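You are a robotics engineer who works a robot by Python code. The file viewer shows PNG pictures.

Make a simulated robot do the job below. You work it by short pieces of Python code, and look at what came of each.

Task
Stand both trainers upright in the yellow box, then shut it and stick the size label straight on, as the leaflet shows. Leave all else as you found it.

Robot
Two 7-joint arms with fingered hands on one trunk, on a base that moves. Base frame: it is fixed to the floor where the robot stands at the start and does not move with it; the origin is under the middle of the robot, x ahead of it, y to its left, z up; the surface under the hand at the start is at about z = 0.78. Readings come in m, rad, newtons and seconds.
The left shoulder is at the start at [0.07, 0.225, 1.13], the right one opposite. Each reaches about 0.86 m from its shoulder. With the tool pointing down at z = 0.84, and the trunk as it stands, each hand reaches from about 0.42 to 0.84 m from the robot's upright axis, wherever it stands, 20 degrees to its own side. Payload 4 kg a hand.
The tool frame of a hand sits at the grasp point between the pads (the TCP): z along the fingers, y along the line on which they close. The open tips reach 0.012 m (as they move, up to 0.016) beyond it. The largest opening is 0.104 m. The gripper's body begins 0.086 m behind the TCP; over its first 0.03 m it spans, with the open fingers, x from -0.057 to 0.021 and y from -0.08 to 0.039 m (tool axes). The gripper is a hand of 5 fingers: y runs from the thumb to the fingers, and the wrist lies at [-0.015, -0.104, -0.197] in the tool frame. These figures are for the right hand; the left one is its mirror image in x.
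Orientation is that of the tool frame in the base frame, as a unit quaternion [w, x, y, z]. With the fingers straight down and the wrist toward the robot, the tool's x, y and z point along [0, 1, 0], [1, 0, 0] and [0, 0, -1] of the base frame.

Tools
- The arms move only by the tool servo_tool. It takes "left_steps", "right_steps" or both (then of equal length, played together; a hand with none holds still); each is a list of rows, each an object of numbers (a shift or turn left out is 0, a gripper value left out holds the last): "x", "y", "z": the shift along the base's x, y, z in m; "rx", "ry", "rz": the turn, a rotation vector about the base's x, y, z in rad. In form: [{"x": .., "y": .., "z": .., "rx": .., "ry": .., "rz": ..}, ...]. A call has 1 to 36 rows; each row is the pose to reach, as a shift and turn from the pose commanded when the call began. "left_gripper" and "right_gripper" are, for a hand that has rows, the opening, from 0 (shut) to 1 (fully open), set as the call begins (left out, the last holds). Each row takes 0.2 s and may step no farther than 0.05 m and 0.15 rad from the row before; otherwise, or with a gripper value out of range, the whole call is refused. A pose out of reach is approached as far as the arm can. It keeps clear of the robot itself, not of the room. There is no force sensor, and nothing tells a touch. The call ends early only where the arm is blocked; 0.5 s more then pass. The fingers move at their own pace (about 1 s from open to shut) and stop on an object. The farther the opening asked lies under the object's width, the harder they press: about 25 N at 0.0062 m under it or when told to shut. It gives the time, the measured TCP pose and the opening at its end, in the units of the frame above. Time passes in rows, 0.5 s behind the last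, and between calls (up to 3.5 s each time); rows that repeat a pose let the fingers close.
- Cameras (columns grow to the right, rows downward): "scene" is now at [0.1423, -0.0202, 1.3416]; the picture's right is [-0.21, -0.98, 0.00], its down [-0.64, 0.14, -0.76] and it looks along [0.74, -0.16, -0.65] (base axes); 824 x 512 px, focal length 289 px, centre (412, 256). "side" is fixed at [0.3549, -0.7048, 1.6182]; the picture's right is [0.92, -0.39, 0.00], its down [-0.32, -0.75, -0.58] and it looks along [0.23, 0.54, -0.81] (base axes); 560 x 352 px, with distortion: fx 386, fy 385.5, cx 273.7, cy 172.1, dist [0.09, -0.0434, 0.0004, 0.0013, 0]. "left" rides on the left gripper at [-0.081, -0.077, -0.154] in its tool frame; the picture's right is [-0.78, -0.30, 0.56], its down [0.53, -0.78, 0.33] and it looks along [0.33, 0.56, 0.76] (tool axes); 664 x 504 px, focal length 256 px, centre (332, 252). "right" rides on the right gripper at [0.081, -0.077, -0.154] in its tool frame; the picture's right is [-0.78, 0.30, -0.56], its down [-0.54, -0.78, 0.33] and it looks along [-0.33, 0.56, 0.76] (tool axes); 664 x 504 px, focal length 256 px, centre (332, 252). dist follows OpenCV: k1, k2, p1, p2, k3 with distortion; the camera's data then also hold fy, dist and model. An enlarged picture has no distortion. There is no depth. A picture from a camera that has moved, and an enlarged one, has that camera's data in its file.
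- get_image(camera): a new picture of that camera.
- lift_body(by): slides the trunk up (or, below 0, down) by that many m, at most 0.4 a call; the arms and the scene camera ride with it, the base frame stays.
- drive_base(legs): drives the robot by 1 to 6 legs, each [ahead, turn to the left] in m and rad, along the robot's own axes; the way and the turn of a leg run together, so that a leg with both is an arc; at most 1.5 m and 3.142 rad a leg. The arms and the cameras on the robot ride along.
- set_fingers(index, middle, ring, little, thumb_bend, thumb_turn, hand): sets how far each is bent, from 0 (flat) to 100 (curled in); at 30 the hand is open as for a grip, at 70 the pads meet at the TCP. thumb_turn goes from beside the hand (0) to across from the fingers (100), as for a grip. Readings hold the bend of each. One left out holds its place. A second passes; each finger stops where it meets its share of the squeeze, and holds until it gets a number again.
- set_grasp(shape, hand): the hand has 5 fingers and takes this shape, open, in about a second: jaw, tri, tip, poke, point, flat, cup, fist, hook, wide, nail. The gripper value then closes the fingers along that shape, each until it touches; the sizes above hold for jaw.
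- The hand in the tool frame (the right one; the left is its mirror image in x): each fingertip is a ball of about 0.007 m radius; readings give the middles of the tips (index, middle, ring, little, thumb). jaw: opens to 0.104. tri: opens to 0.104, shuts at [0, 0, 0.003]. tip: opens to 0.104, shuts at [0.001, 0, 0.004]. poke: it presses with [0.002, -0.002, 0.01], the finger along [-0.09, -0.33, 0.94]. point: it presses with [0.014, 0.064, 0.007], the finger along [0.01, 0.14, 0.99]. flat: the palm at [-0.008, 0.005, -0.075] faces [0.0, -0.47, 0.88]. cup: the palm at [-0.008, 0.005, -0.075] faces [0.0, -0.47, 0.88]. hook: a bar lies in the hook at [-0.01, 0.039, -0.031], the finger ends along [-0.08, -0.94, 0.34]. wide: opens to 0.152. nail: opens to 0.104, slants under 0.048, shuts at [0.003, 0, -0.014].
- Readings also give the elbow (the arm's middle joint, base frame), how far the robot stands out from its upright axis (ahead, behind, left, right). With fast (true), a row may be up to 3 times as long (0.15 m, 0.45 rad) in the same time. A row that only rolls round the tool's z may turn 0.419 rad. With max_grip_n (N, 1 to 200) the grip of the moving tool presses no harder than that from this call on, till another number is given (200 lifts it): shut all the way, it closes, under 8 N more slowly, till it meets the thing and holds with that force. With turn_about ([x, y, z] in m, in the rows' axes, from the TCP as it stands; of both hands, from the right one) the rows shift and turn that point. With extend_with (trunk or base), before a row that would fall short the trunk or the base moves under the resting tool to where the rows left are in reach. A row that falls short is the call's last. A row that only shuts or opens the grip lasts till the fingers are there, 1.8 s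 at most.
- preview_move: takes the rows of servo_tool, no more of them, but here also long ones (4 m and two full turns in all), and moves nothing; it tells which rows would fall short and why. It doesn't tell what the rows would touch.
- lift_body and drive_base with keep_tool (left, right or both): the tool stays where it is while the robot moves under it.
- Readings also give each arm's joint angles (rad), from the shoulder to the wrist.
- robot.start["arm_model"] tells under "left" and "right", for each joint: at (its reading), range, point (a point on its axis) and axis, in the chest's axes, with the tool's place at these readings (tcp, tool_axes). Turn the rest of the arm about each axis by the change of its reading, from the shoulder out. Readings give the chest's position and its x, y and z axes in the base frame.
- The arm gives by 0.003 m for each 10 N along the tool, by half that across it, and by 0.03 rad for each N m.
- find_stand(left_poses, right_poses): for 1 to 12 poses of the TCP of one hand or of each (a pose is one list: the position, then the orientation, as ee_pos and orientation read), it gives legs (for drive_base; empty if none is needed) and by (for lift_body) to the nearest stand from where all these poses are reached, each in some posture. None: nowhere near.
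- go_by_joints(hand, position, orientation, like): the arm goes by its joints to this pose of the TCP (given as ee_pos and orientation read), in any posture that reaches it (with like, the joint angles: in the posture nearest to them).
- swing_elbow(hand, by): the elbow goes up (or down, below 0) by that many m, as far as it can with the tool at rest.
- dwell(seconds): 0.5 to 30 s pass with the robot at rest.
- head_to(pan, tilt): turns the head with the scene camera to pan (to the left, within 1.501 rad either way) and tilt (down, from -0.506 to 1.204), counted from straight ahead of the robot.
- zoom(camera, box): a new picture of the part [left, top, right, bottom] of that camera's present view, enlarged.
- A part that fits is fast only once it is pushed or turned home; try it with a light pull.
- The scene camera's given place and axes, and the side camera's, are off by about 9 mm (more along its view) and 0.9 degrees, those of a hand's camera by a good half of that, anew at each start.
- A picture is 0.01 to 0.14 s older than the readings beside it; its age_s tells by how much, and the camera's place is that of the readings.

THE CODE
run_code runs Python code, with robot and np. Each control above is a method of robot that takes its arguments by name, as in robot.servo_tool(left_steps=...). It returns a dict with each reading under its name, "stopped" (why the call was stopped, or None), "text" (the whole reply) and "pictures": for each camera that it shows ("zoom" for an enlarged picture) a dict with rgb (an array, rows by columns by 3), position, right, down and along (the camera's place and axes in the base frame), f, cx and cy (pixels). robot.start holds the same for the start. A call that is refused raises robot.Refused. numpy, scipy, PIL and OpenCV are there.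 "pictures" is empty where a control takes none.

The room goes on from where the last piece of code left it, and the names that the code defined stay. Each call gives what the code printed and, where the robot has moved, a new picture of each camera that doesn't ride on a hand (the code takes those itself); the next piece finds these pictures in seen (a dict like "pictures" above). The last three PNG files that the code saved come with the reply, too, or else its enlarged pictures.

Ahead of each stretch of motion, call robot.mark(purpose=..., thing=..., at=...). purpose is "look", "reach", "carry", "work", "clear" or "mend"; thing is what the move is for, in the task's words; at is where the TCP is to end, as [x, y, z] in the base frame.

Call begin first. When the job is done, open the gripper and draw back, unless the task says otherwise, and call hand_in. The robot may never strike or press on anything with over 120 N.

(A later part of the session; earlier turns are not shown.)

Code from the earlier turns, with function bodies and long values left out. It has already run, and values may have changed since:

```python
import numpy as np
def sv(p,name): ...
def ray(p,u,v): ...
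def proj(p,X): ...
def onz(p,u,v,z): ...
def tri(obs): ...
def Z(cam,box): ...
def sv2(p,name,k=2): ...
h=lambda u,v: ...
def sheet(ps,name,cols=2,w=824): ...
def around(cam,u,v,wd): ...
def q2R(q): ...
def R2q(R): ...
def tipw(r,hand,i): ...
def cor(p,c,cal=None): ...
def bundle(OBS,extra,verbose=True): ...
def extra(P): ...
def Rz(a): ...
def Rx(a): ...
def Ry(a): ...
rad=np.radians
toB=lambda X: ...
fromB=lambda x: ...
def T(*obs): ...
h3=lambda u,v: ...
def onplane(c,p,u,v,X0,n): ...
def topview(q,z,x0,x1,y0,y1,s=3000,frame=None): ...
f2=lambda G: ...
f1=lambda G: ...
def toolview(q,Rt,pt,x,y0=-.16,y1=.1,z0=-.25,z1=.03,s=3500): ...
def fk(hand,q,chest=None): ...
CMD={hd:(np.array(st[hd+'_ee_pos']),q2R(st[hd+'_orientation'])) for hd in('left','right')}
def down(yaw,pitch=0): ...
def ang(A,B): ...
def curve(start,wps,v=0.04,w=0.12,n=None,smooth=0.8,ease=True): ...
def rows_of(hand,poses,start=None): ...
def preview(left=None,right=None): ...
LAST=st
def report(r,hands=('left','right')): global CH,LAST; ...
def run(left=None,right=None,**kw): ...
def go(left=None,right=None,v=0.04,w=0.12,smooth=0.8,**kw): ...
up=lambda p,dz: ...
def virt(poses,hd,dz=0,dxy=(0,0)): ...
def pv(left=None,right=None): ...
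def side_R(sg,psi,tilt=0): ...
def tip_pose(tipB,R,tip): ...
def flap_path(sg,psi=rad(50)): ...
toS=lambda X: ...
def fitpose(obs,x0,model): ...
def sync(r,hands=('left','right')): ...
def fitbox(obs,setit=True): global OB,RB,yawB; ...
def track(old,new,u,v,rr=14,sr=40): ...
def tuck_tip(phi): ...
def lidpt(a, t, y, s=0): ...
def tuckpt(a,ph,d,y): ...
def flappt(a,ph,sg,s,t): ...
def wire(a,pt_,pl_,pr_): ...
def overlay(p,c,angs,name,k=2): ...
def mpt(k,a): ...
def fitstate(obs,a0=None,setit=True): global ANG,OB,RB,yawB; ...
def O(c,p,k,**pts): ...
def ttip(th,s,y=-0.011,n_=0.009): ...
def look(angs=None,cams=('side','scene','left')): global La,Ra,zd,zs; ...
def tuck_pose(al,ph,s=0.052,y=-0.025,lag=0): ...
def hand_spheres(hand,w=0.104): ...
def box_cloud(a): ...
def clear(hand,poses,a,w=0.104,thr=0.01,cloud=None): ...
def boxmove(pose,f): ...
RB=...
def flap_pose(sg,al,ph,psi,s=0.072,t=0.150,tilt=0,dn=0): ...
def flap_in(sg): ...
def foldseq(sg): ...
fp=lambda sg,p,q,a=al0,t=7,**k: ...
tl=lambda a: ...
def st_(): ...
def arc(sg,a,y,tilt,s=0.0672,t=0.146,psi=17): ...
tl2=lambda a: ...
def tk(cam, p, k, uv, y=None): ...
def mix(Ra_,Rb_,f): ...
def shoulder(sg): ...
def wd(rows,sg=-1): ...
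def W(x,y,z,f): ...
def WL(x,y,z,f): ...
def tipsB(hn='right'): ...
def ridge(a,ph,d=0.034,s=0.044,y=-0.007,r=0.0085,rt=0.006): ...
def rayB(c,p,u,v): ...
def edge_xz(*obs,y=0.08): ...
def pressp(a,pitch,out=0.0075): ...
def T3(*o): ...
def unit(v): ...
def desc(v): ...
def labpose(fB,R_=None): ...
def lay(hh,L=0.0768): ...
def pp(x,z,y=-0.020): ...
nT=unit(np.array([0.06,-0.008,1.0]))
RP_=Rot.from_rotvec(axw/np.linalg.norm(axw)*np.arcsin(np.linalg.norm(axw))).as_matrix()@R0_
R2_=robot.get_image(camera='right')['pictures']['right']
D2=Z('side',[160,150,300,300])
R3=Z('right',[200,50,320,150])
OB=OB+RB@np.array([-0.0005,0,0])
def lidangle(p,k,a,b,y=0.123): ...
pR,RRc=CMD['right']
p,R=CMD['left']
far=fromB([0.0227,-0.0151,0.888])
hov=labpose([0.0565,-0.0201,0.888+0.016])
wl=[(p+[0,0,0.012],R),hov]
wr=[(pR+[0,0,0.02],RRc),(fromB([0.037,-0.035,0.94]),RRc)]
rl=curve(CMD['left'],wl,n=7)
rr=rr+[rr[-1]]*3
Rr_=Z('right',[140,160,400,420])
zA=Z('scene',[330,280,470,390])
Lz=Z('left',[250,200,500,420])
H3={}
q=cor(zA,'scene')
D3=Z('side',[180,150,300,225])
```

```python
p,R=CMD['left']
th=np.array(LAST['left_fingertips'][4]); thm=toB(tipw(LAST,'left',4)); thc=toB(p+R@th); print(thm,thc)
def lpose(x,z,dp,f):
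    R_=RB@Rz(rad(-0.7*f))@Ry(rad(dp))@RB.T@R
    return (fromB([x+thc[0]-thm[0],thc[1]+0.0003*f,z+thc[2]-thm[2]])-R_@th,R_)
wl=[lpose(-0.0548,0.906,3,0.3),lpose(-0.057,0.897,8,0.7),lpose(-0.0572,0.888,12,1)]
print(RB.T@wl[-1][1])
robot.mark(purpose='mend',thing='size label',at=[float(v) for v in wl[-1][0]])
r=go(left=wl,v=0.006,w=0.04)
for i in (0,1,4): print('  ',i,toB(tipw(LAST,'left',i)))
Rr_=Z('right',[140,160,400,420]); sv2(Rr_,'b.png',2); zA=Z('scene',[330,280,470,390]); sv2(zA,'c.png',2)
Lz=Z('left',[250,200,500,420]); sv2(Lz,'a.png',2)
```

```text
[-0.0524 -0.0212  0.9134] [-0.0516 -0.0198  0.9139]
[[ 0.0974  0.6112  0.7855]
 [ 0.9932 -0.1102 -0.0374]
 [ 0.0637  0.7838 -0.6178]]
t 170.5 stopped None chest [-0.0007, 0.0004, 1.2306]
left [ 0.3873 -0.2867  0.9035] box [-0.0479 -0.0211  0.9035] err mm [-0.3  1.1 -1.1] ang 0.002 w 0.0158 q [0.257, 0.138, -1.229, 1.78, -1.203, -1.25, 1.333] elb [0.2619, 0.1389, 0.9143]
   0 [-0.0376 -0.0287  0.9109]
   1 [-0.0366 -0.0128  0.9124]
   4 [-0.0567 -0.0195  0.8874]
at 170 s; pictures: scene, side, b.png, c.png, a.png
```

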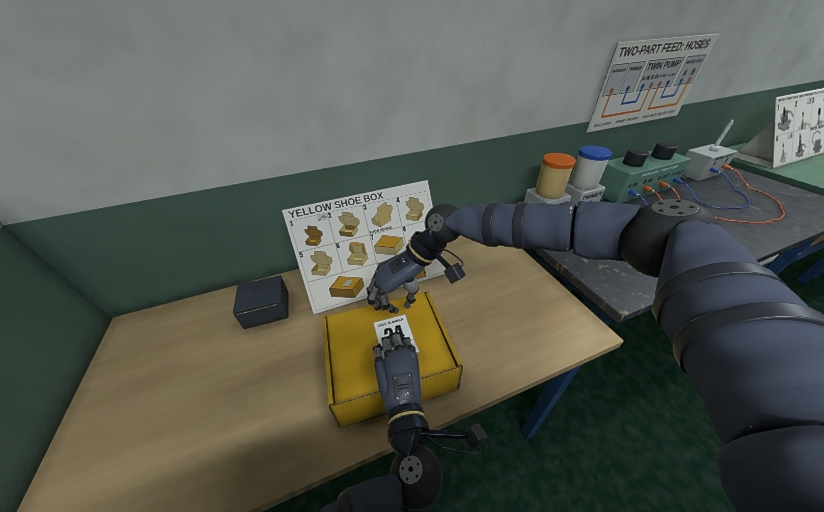

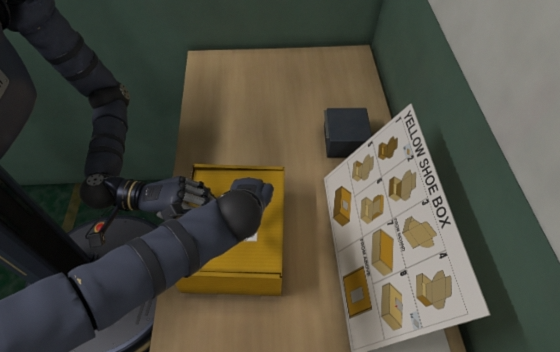

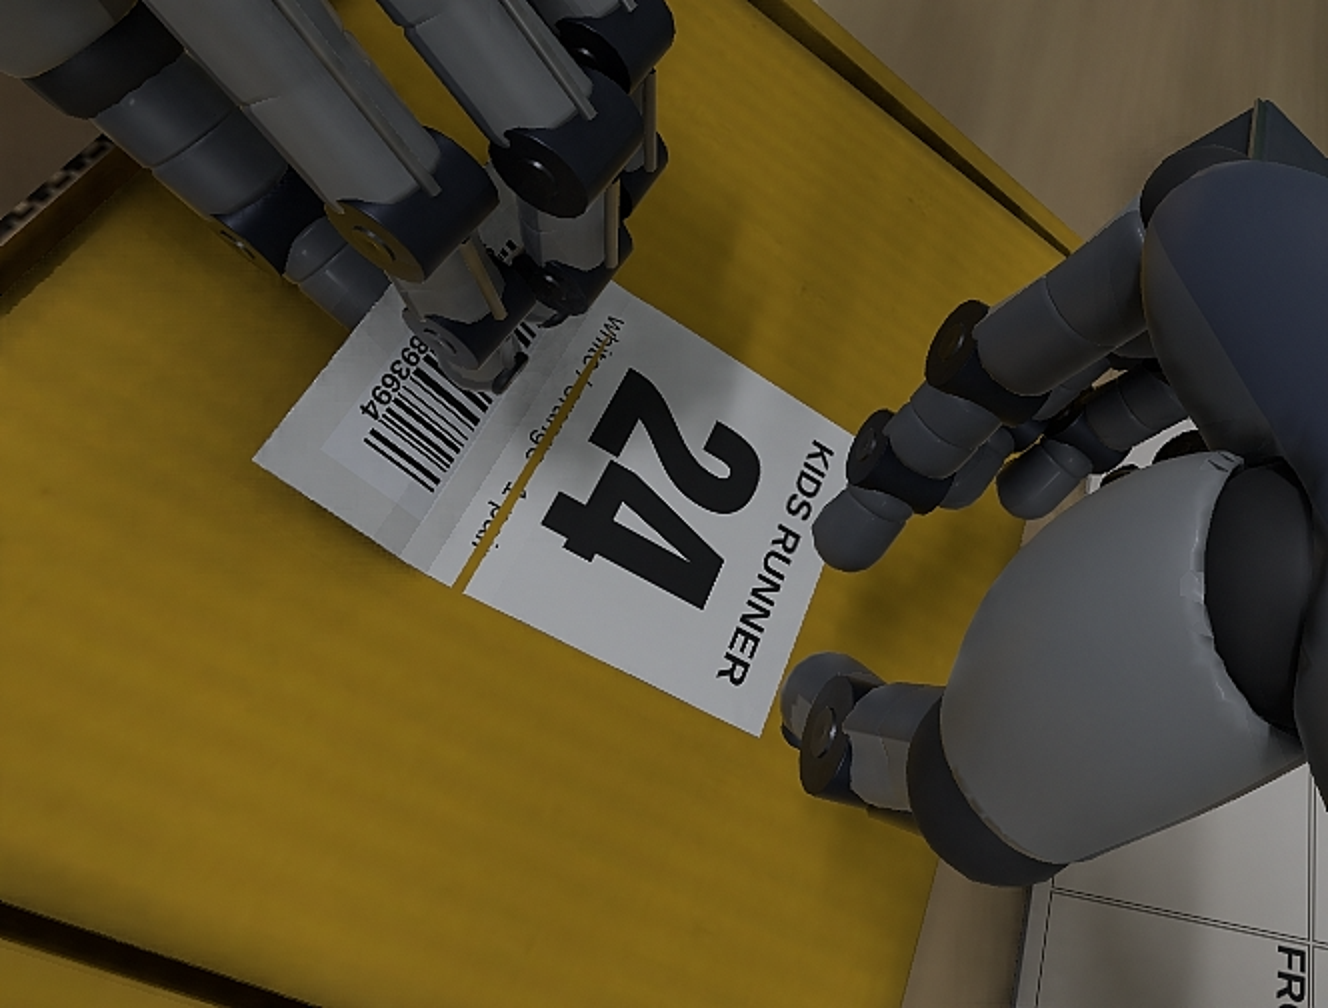

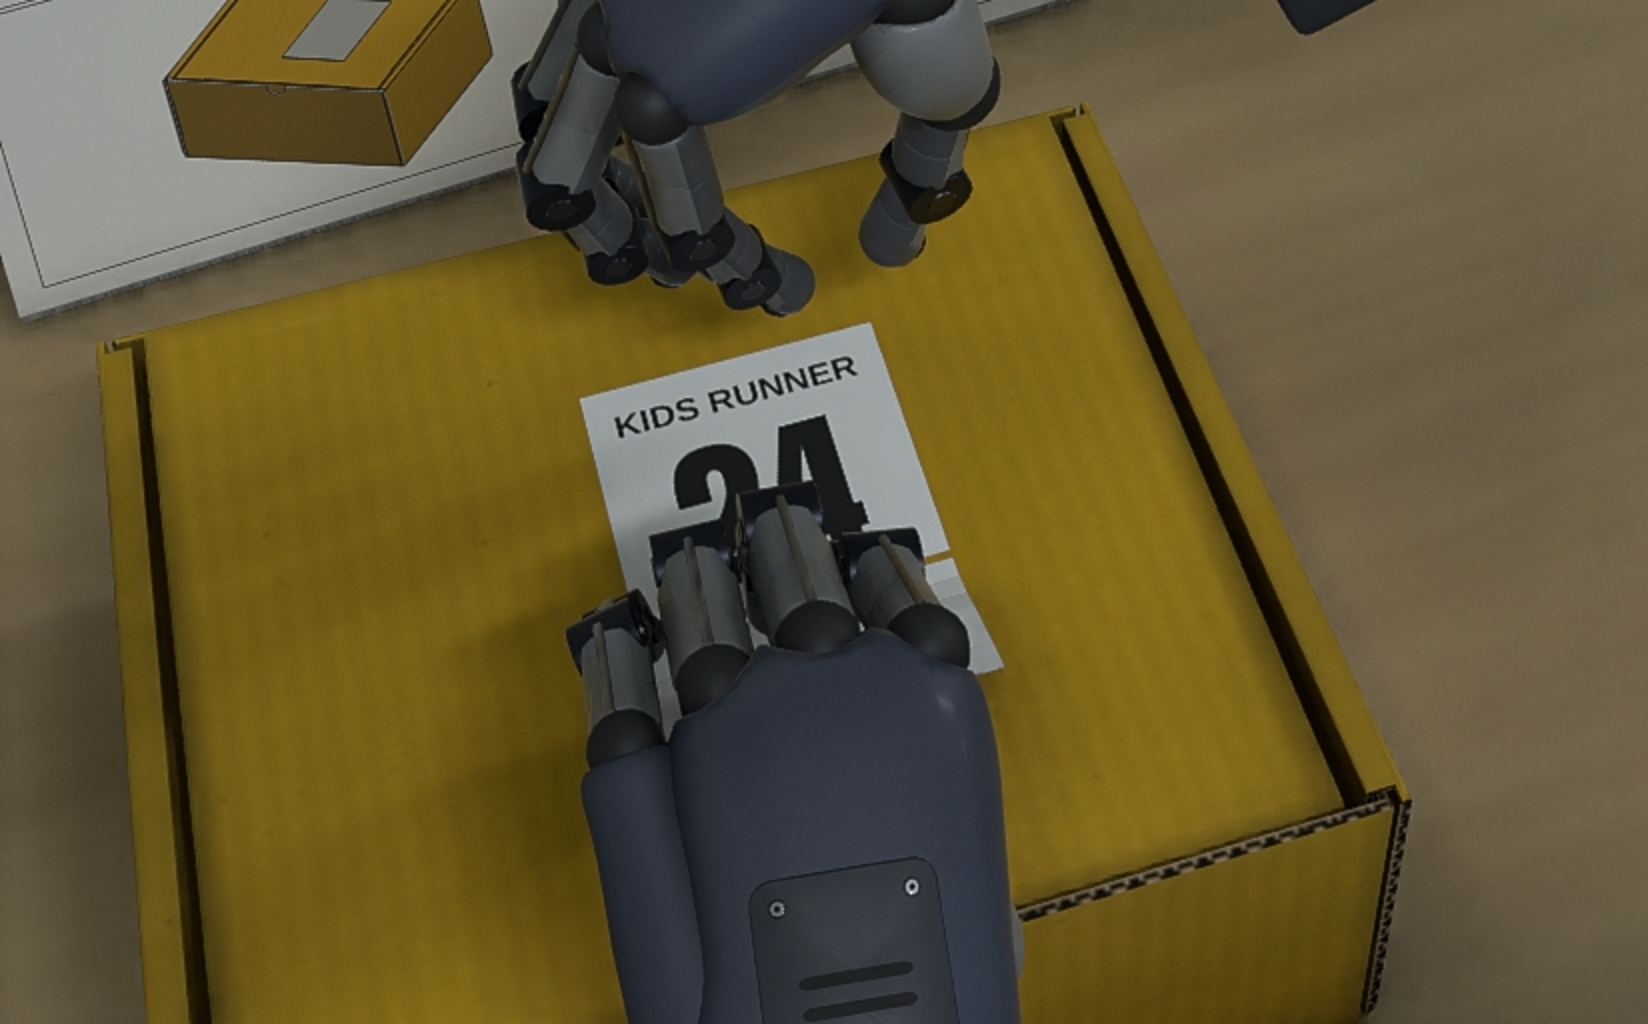

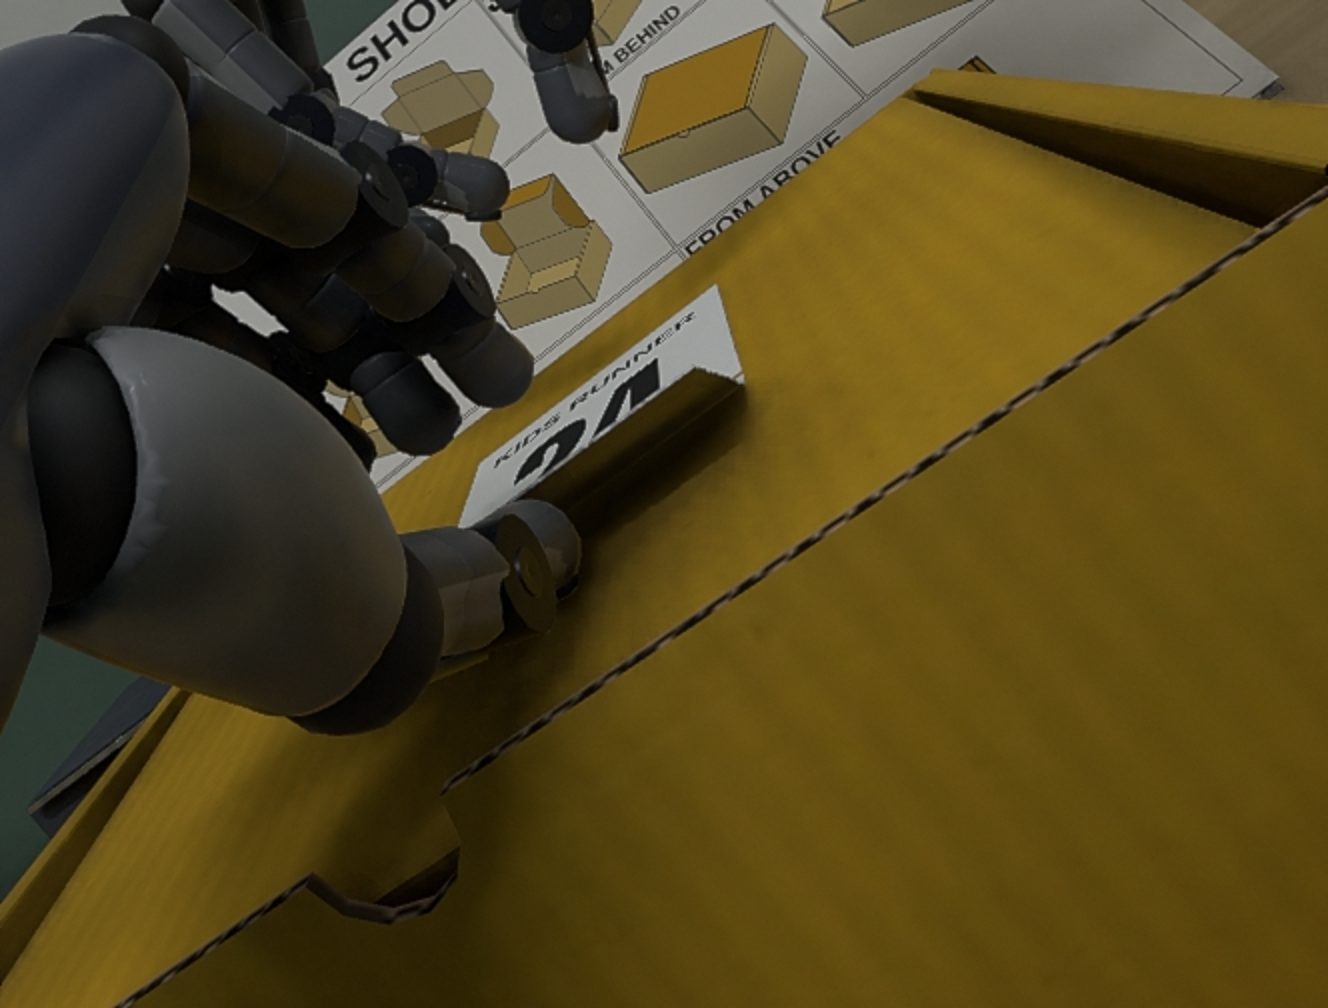

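```python
def onlid(c,p,k,uv,slope=3.2):
    o,d=rayB(c,p,*((np.array(uv)+0.5)/k-0.5)); m=np.tan(rad(slope))
    # z = 0.8872 - m*(0.108-x)
    t=(0.8872-m*(0.108-o[0])-o[2])/(d[2]-m*d[0]); return o+t*d
for nm,uv in (('TL',(580,399)),('TR',(870,322)),('Rmid',(948,548)),('Lmid',(625,588))): print(nm,onlid('scene',zA,2,uv))
for nm,uv in (('TR',(761,737)),('Rmid',(465,594)),('Lmid',(612,282))): print(nm,onlid('right',Rr_,2,uv))
for nm,o in (('BR',[('left',Lz,2,(696,368)),('scene',zA,2,(1003,667)),('right',Rr_,2,(252,459))]),
             ('TR',[('left',Lz,2,(716,284)),('scene',zA,2,(870,322)),('right',Rr_,2,(761,737))]),
             ('TL',[('left',Lz,2,(479,466)),('scene',zA,2,(580,399))])):
    X,res=T3(*o); print(nm,toB(X),res)
print(LAST['right_fingertips'])
```

```text
TL [0.0548 0.0187 0.8842]
TR [ 0.056  -0.0572  0.8843]
Rmid [-0.0119 -0.0578  0.8805]
Lmid [0.0001 0.0185 0.8812]
TR [ 0.056  -0.0562  0.8843]
Rmid [-0.013  -0.0574  0.8804]
Lmid [-0.0213  0.0193  0.88  ]
BR [-0.0559 -0.0578  0.8959] [0.5 0.8 0.5]
TR [ 0.0562 -0.0566  0.8838] [0.3 0.7 0.6]
TL [0.0551 0.0196 0.8832] [1. 1.]
[[0.0056, 0.0022, 0.0022], [-0.0114, 0.0256, 0.0044], [-0.0276, 0.0314, 0.0006], [-0.0418, 0.033, -0.0117], [-0.001, -0.0261, 0.0034]]
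at 170 s; pictures: none, as the robot has not moved
```

```python
RP0=RP_.copy(); RP_=RB@Ry(rad(-3.2))@RB.T@RP0; print(RB.T@RP_@nT)
def lidsink():
    D=Z('side',[188,158,228,183]); return D
rows=curve(CMD['right'],[pp(0.008,0.912),pp(0.004,0.897)],v=0.014)+[pp(0.004,0.8935),pp(0.004,0.8915),pp(0.004,0.890)]
print(pv(None,rows)['text'][:100])
robot.mark(purpose='work',thing='size label',at=[float(v) for v in rows[-1][0]])
r=run(right=rows)
for i in (0,1,2,4): print('  ',i,toB(tipw(LAST,'right',i)))
D3=lidsink(); sv2(D3,'a.png',2)
Rr_=Z('right',[180,140,440,400]); sv2(Rr_,'b.png',2)
Lz=Z('left',[250,200,500,420]); sv2(Lz,'c.png',2)
```

```text
[ 0.0558  0.     -0.9984]
    every row is in reach
every row is in reach
right fingertips at the last pose, as now bent (base frame): [[0.43, -0.304, 0
t 172.6 stopped None chest [-0.0025, 0.0009, 1.231]
right [ 0.4339 -0.3068  0.8945] box [ 0.0028 -0.0193  0.8945] err mm [-0.8  1.1  4.5] ang 0.007 w 0.0142 q [1.501, 0.578, -1.906, 1.55, 2.012, -0.663, -1.005] elb [0.1149, -0.5149, 1.2045]
   0 [-0.0025 -0.0171  0.8916]
   1 [0.0146 0.0063 0.8916]
   2 [0.0302 0.0121 0.8973]
   4 [ 0.0042 -0.0454  0.8912]
at 173 s; pictures: scene, side, a.png, b.png, c.png
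```

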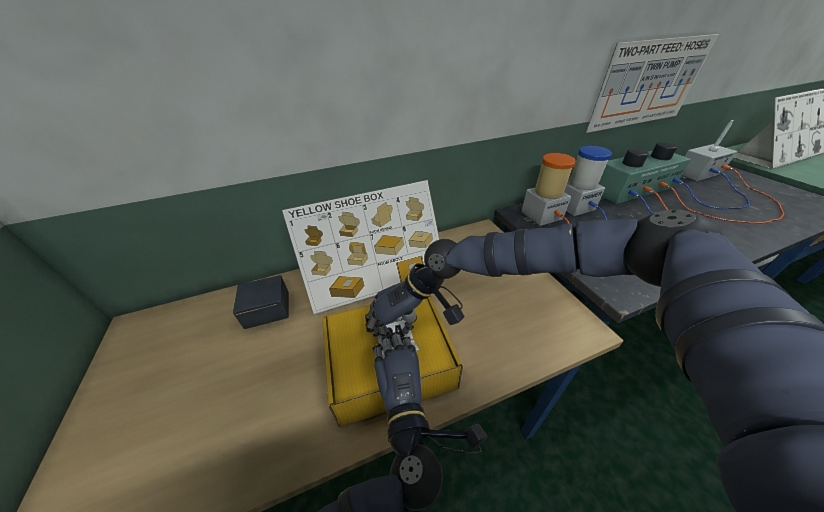

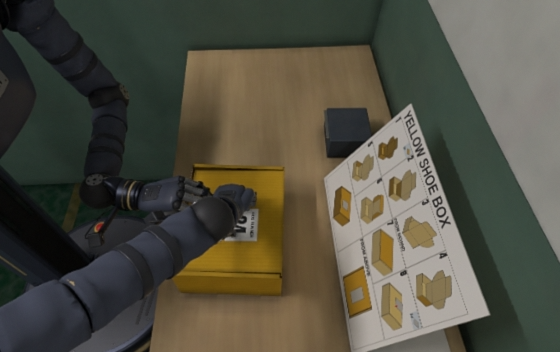

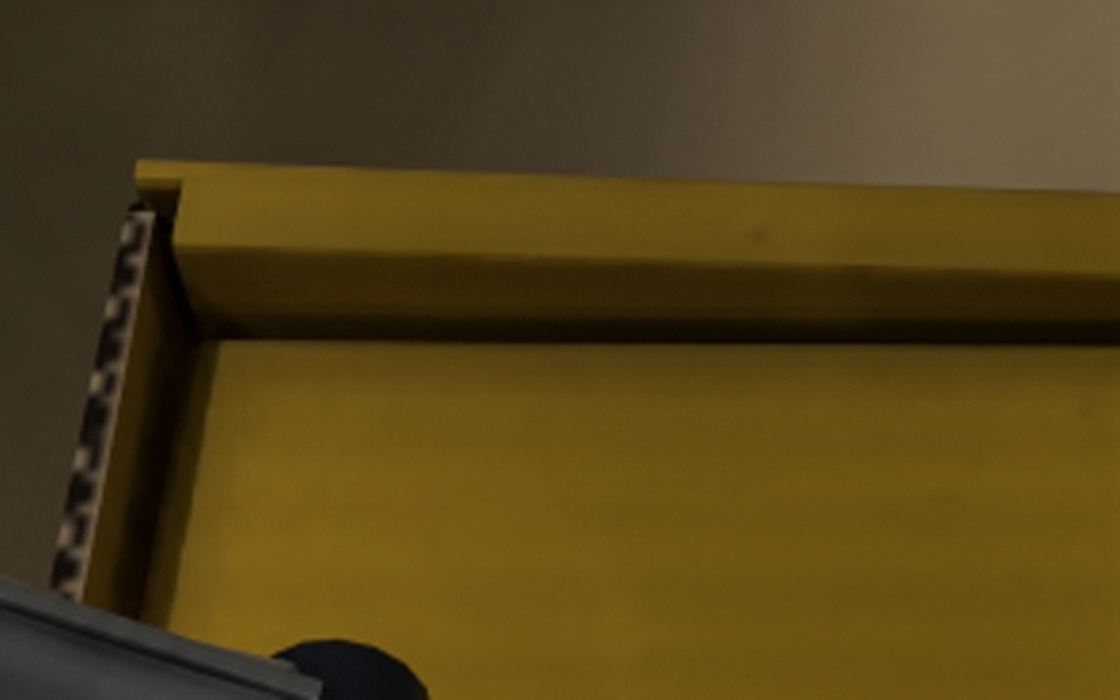

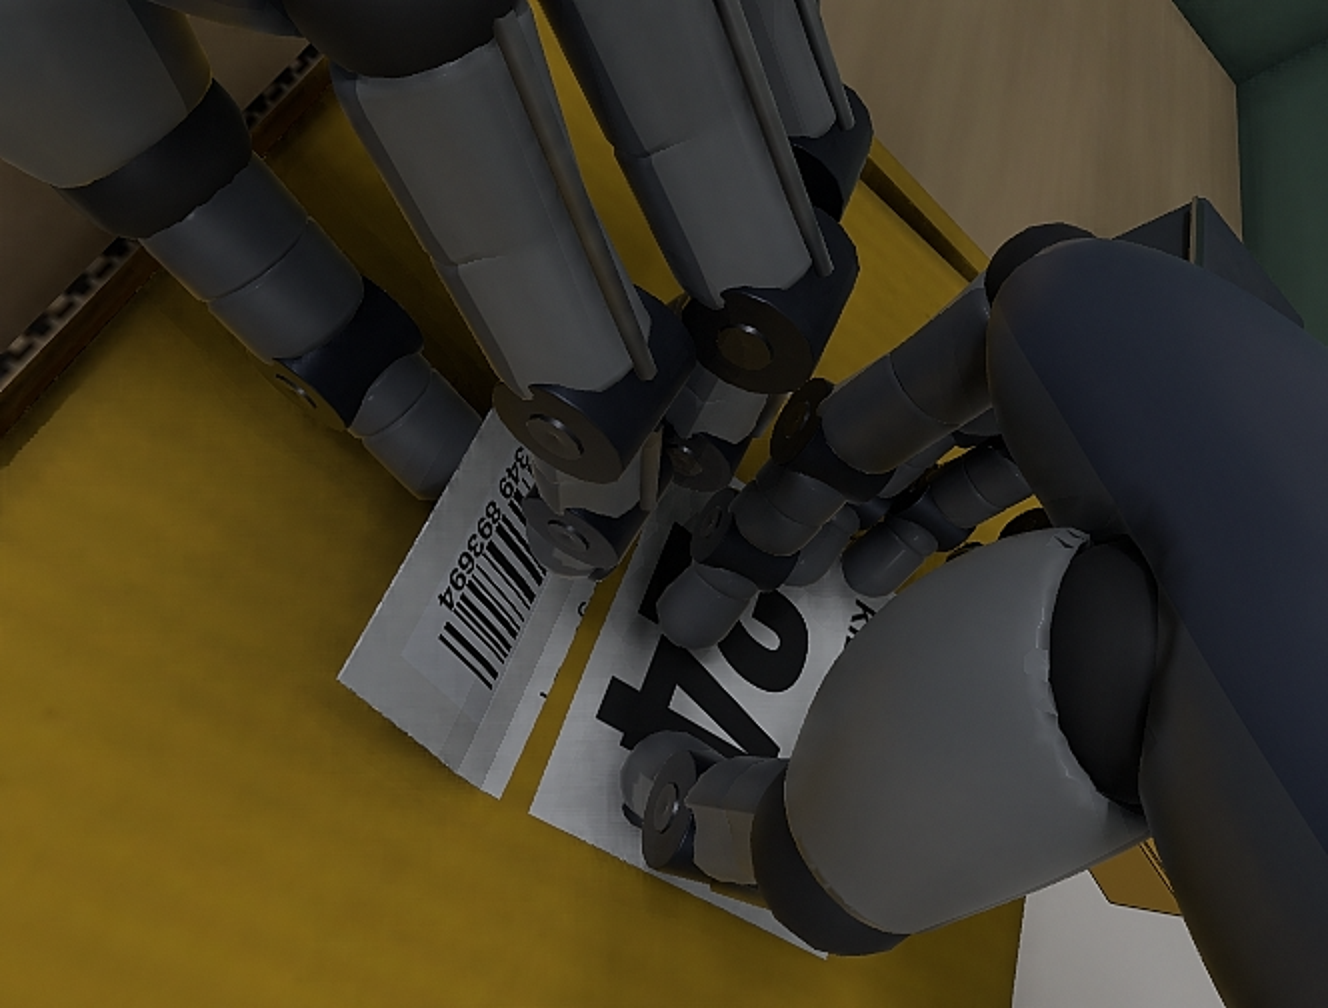

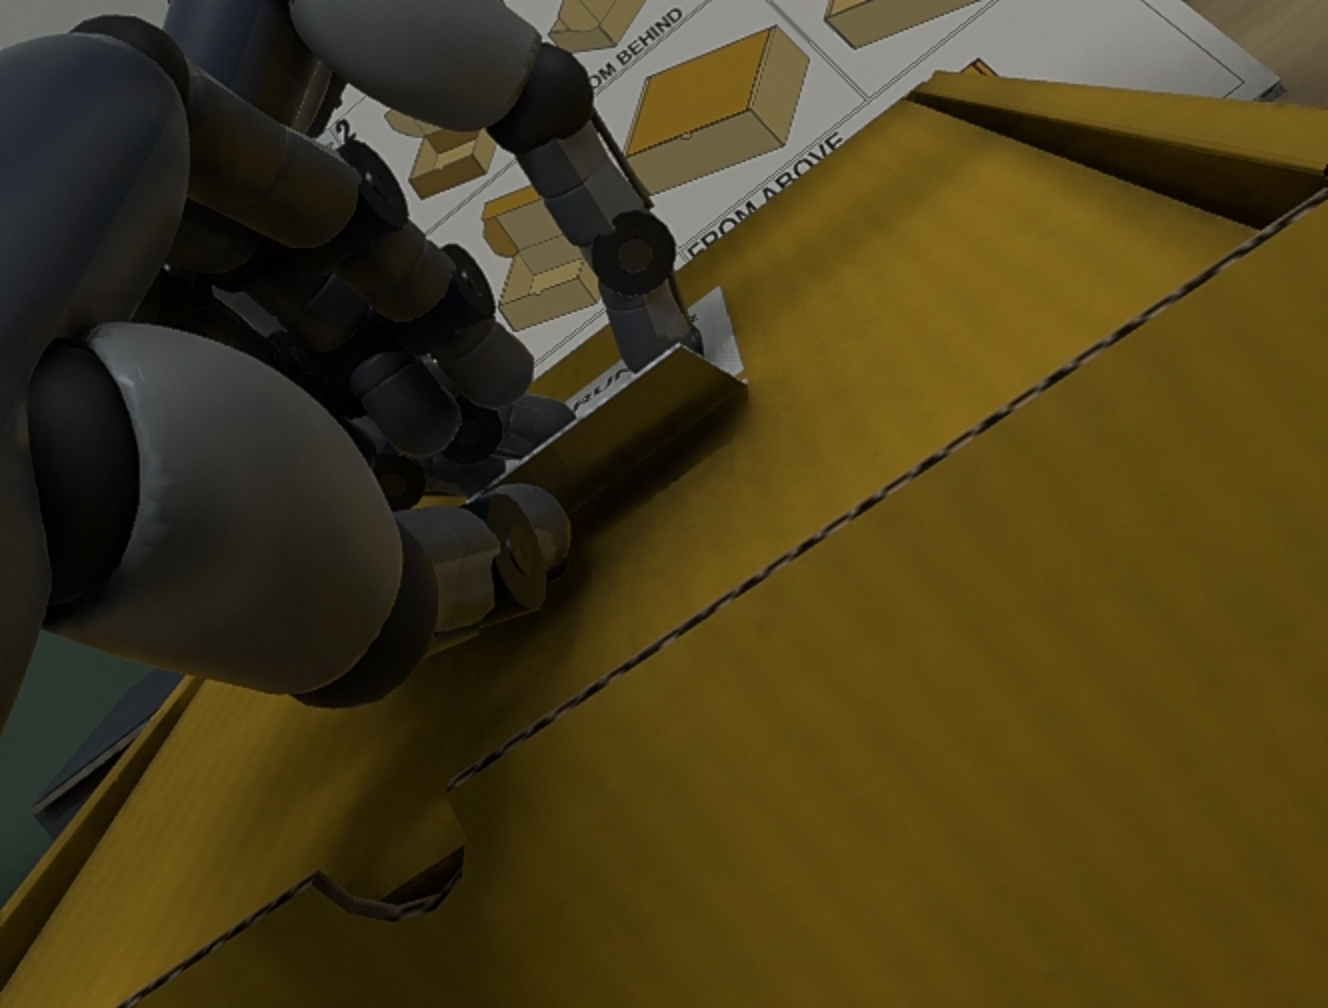

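```python
r=robot.get_image(camera='right'); LAST.update({k:v for k,v in r.items() if k not in('text','pictures')})
for hn in ('left','right'):
    print(hn,toB(np.array(LAST[hn+'_ee_pos'])),toB(CMD[hn][0]),LAST[hn+'_bend'],LAST[hn+'_fingertips'])
    for i in (0,1,2,4): print('  ',i,toB(tipw(LAST,hn,i)))
L2=Z('left',[340,240,430,310]); sv2(L2,'a.png',2)
R3=Z('right',[270,240,380,380]); sv2(R3,'b.png',2)
S3=Z('scene',[370,305,430,355]); sv2(S3,'c.png',2)
```

```text
left [-0.049  -0.0209  0.9051] [-0.0472 -0.022   0.9046] [65.0, 65.0, 65.0, 65.0, 66.0, 100.0] [[-0.0061, 0.013, 0.0038], [0.0099, 0.013, 0.0031], [0.0275, 0.0141, -0.0001], [0.042, 0.0161, -0.012], [0.0002, -0.0149, 0.0032]]
   0 [-0.0387 -0.0285  0.9126]
   1 [-0.0377 -0.0126  0.914 ]
   2 [-0.0379  0.0049  0.918 ]
   4 [-0.0555 -0.0192  0.8914]
right [ 0.0028 -0.0193  0.8945] [ 0.004 -0.02   0.89 ] [72.0, 56.0, 52.0, 52.0, 57.0, 100.0] [[0.0056, 0.0022, 0.0022], [-0.0114, 0.0256, 0.0044], [-0.0276, 0.0314, 0.0006], [-0.0418, 0.033, -0.0117], [-0.001, -0.0261, 0.0034]]
   0 [-0.0025 -0.0171  0.8916]
   1 [0.0146 0.0063 0.8916]
   2 [0.0302 0.0121 0.8973]
   4 [ 0.0042 -0.0454  0.8912]
at 173 s; pictures: a.png, b.png, c.png
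```

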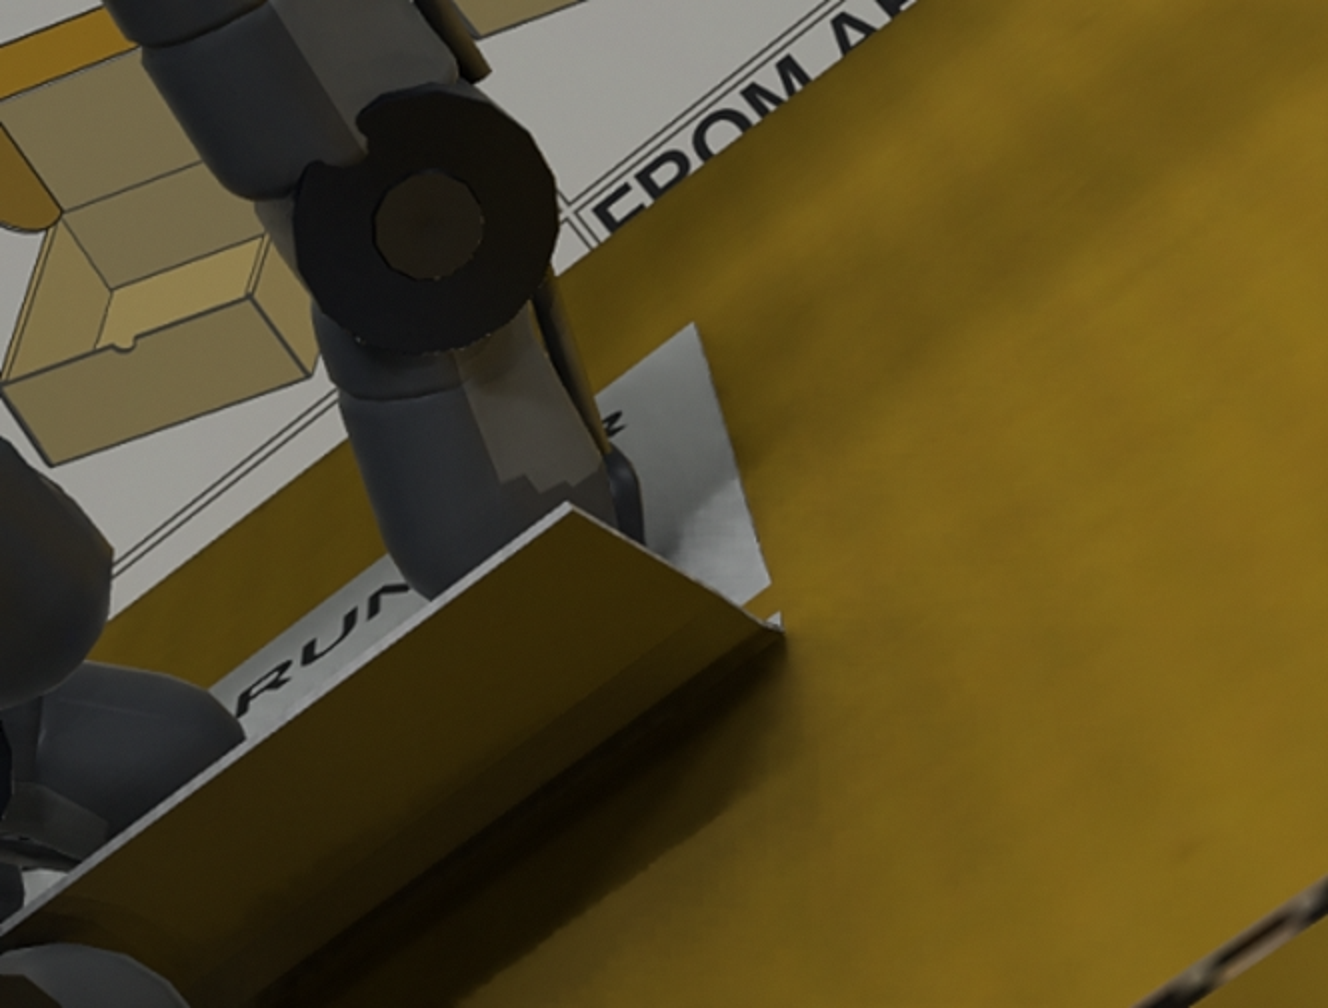

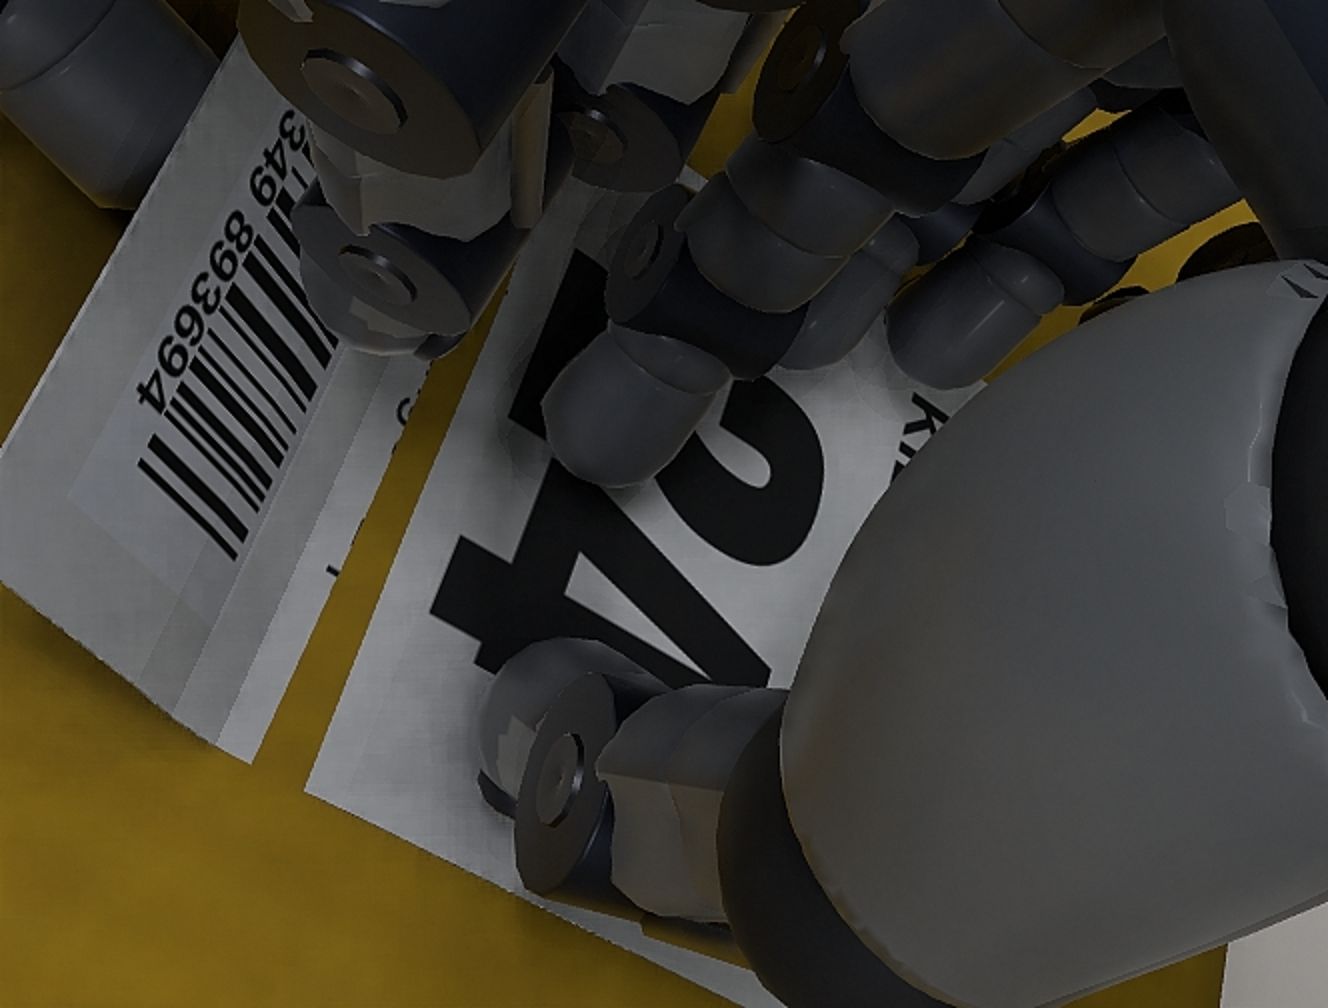

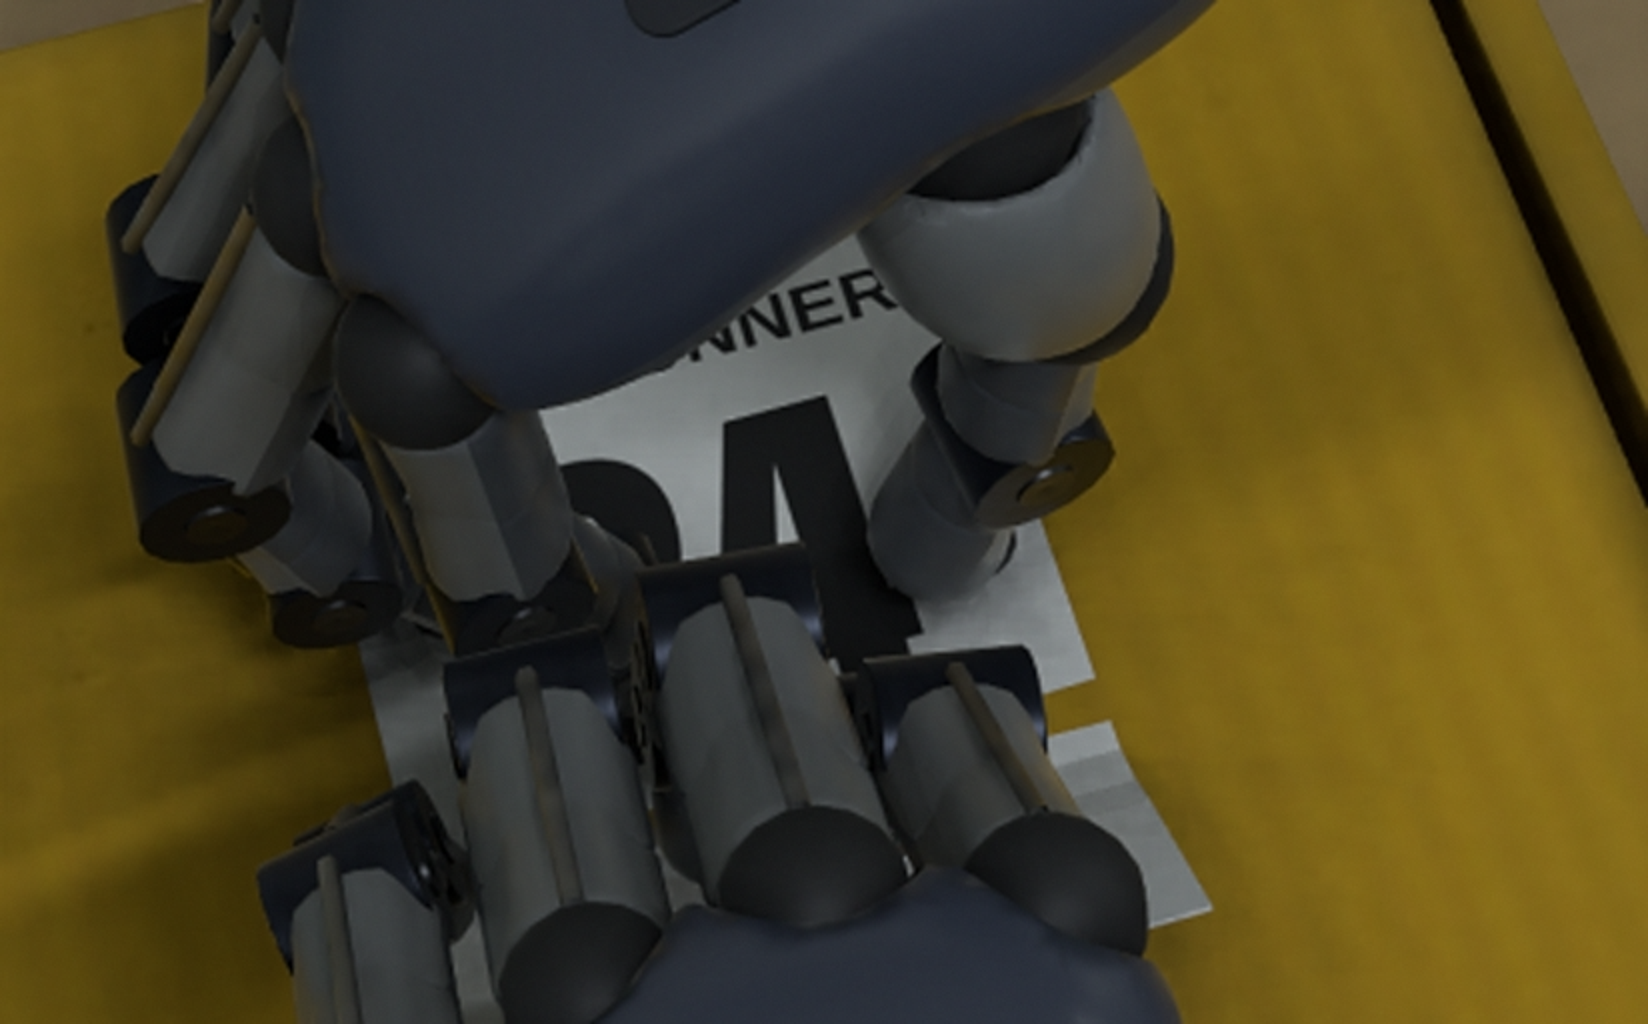

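```python
p,R=CMD['left']; b=toB(p); pR,RRc=CMD['right']
robot.mark(purpose='clear',thing='size label',at=[float(v) for v in fromB(b+[-0.013,0,-0.003])])
rl=[(fromB(b+[d,0,dz]),R) for d,dz in ((-0.001,-0.002),(-0.003,-0.0035),(-0.006,-0.004),(-0.009,-0.004),(-0.013,-0.003))]
rr=[(pR+[0,0,-0.001],RRc)]*5
r=run(left=rl,right=rr)
for hn in ('left','right'):
    print(hn,LAST[hn+'_bend'])
    for i in (0,1,4): print('  ',i,toB(tipw(LAST,hn,i)))
Rr_=Z('right',[180,140,440,400]); sv2(Rr_,'b.png',2)
Lz=Z('left',[250,200,500,420]); sv2(Lz,'c.png',2)
D3=Z('side',[175,155,295,280]); sv2(D3,'a.png',3)
```

```text
t 174.8 stopped None chest [0.0003, 0.001, 1.2304]
left [ 0.3769 -0.282   0.9001] box [-0.0593 -0.0212  0.9001] err mm [ 1.1  0.3 -1.5] ang 0.003 w 0.0112 q [0.234, 0.141, -1.243, 1.789, -1.229, -1.262, 1.337] elb [0.2583, 0.1444, 0.9123]
right [ 0.4344 -0.308   0.8922] box [ 0.0038 -0.0202  0.8922] err mm [-0.3 -0.1  3.2] ang 0.009 w 0.0148 q [1.501, 0.576, -1.906, 1.55, 2.011, -0.661, -1.005] elb [0.1186, -0.5131, 1.2018]
left [65.0, 65.0, 65.0, 65.0, 66.0, 100.0]
   0 [-0.049  -0.0289  0.9076]
   1 [-0.048  -0.0129  0.909 ]
   4 [-0.0652 -0.0193  0.887 ]
right [72.0, 56.0, 52.0, 52.0, 51.0, 100.0]
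   0 [-0.0015 -0.018   0.8893]
   1 [0.0152 0.005  0.8896]
   4 [ 0.0044 -0.0472  0.8895]
at 175 s; pictures: scene, side, b.png, c.png, a.png
```

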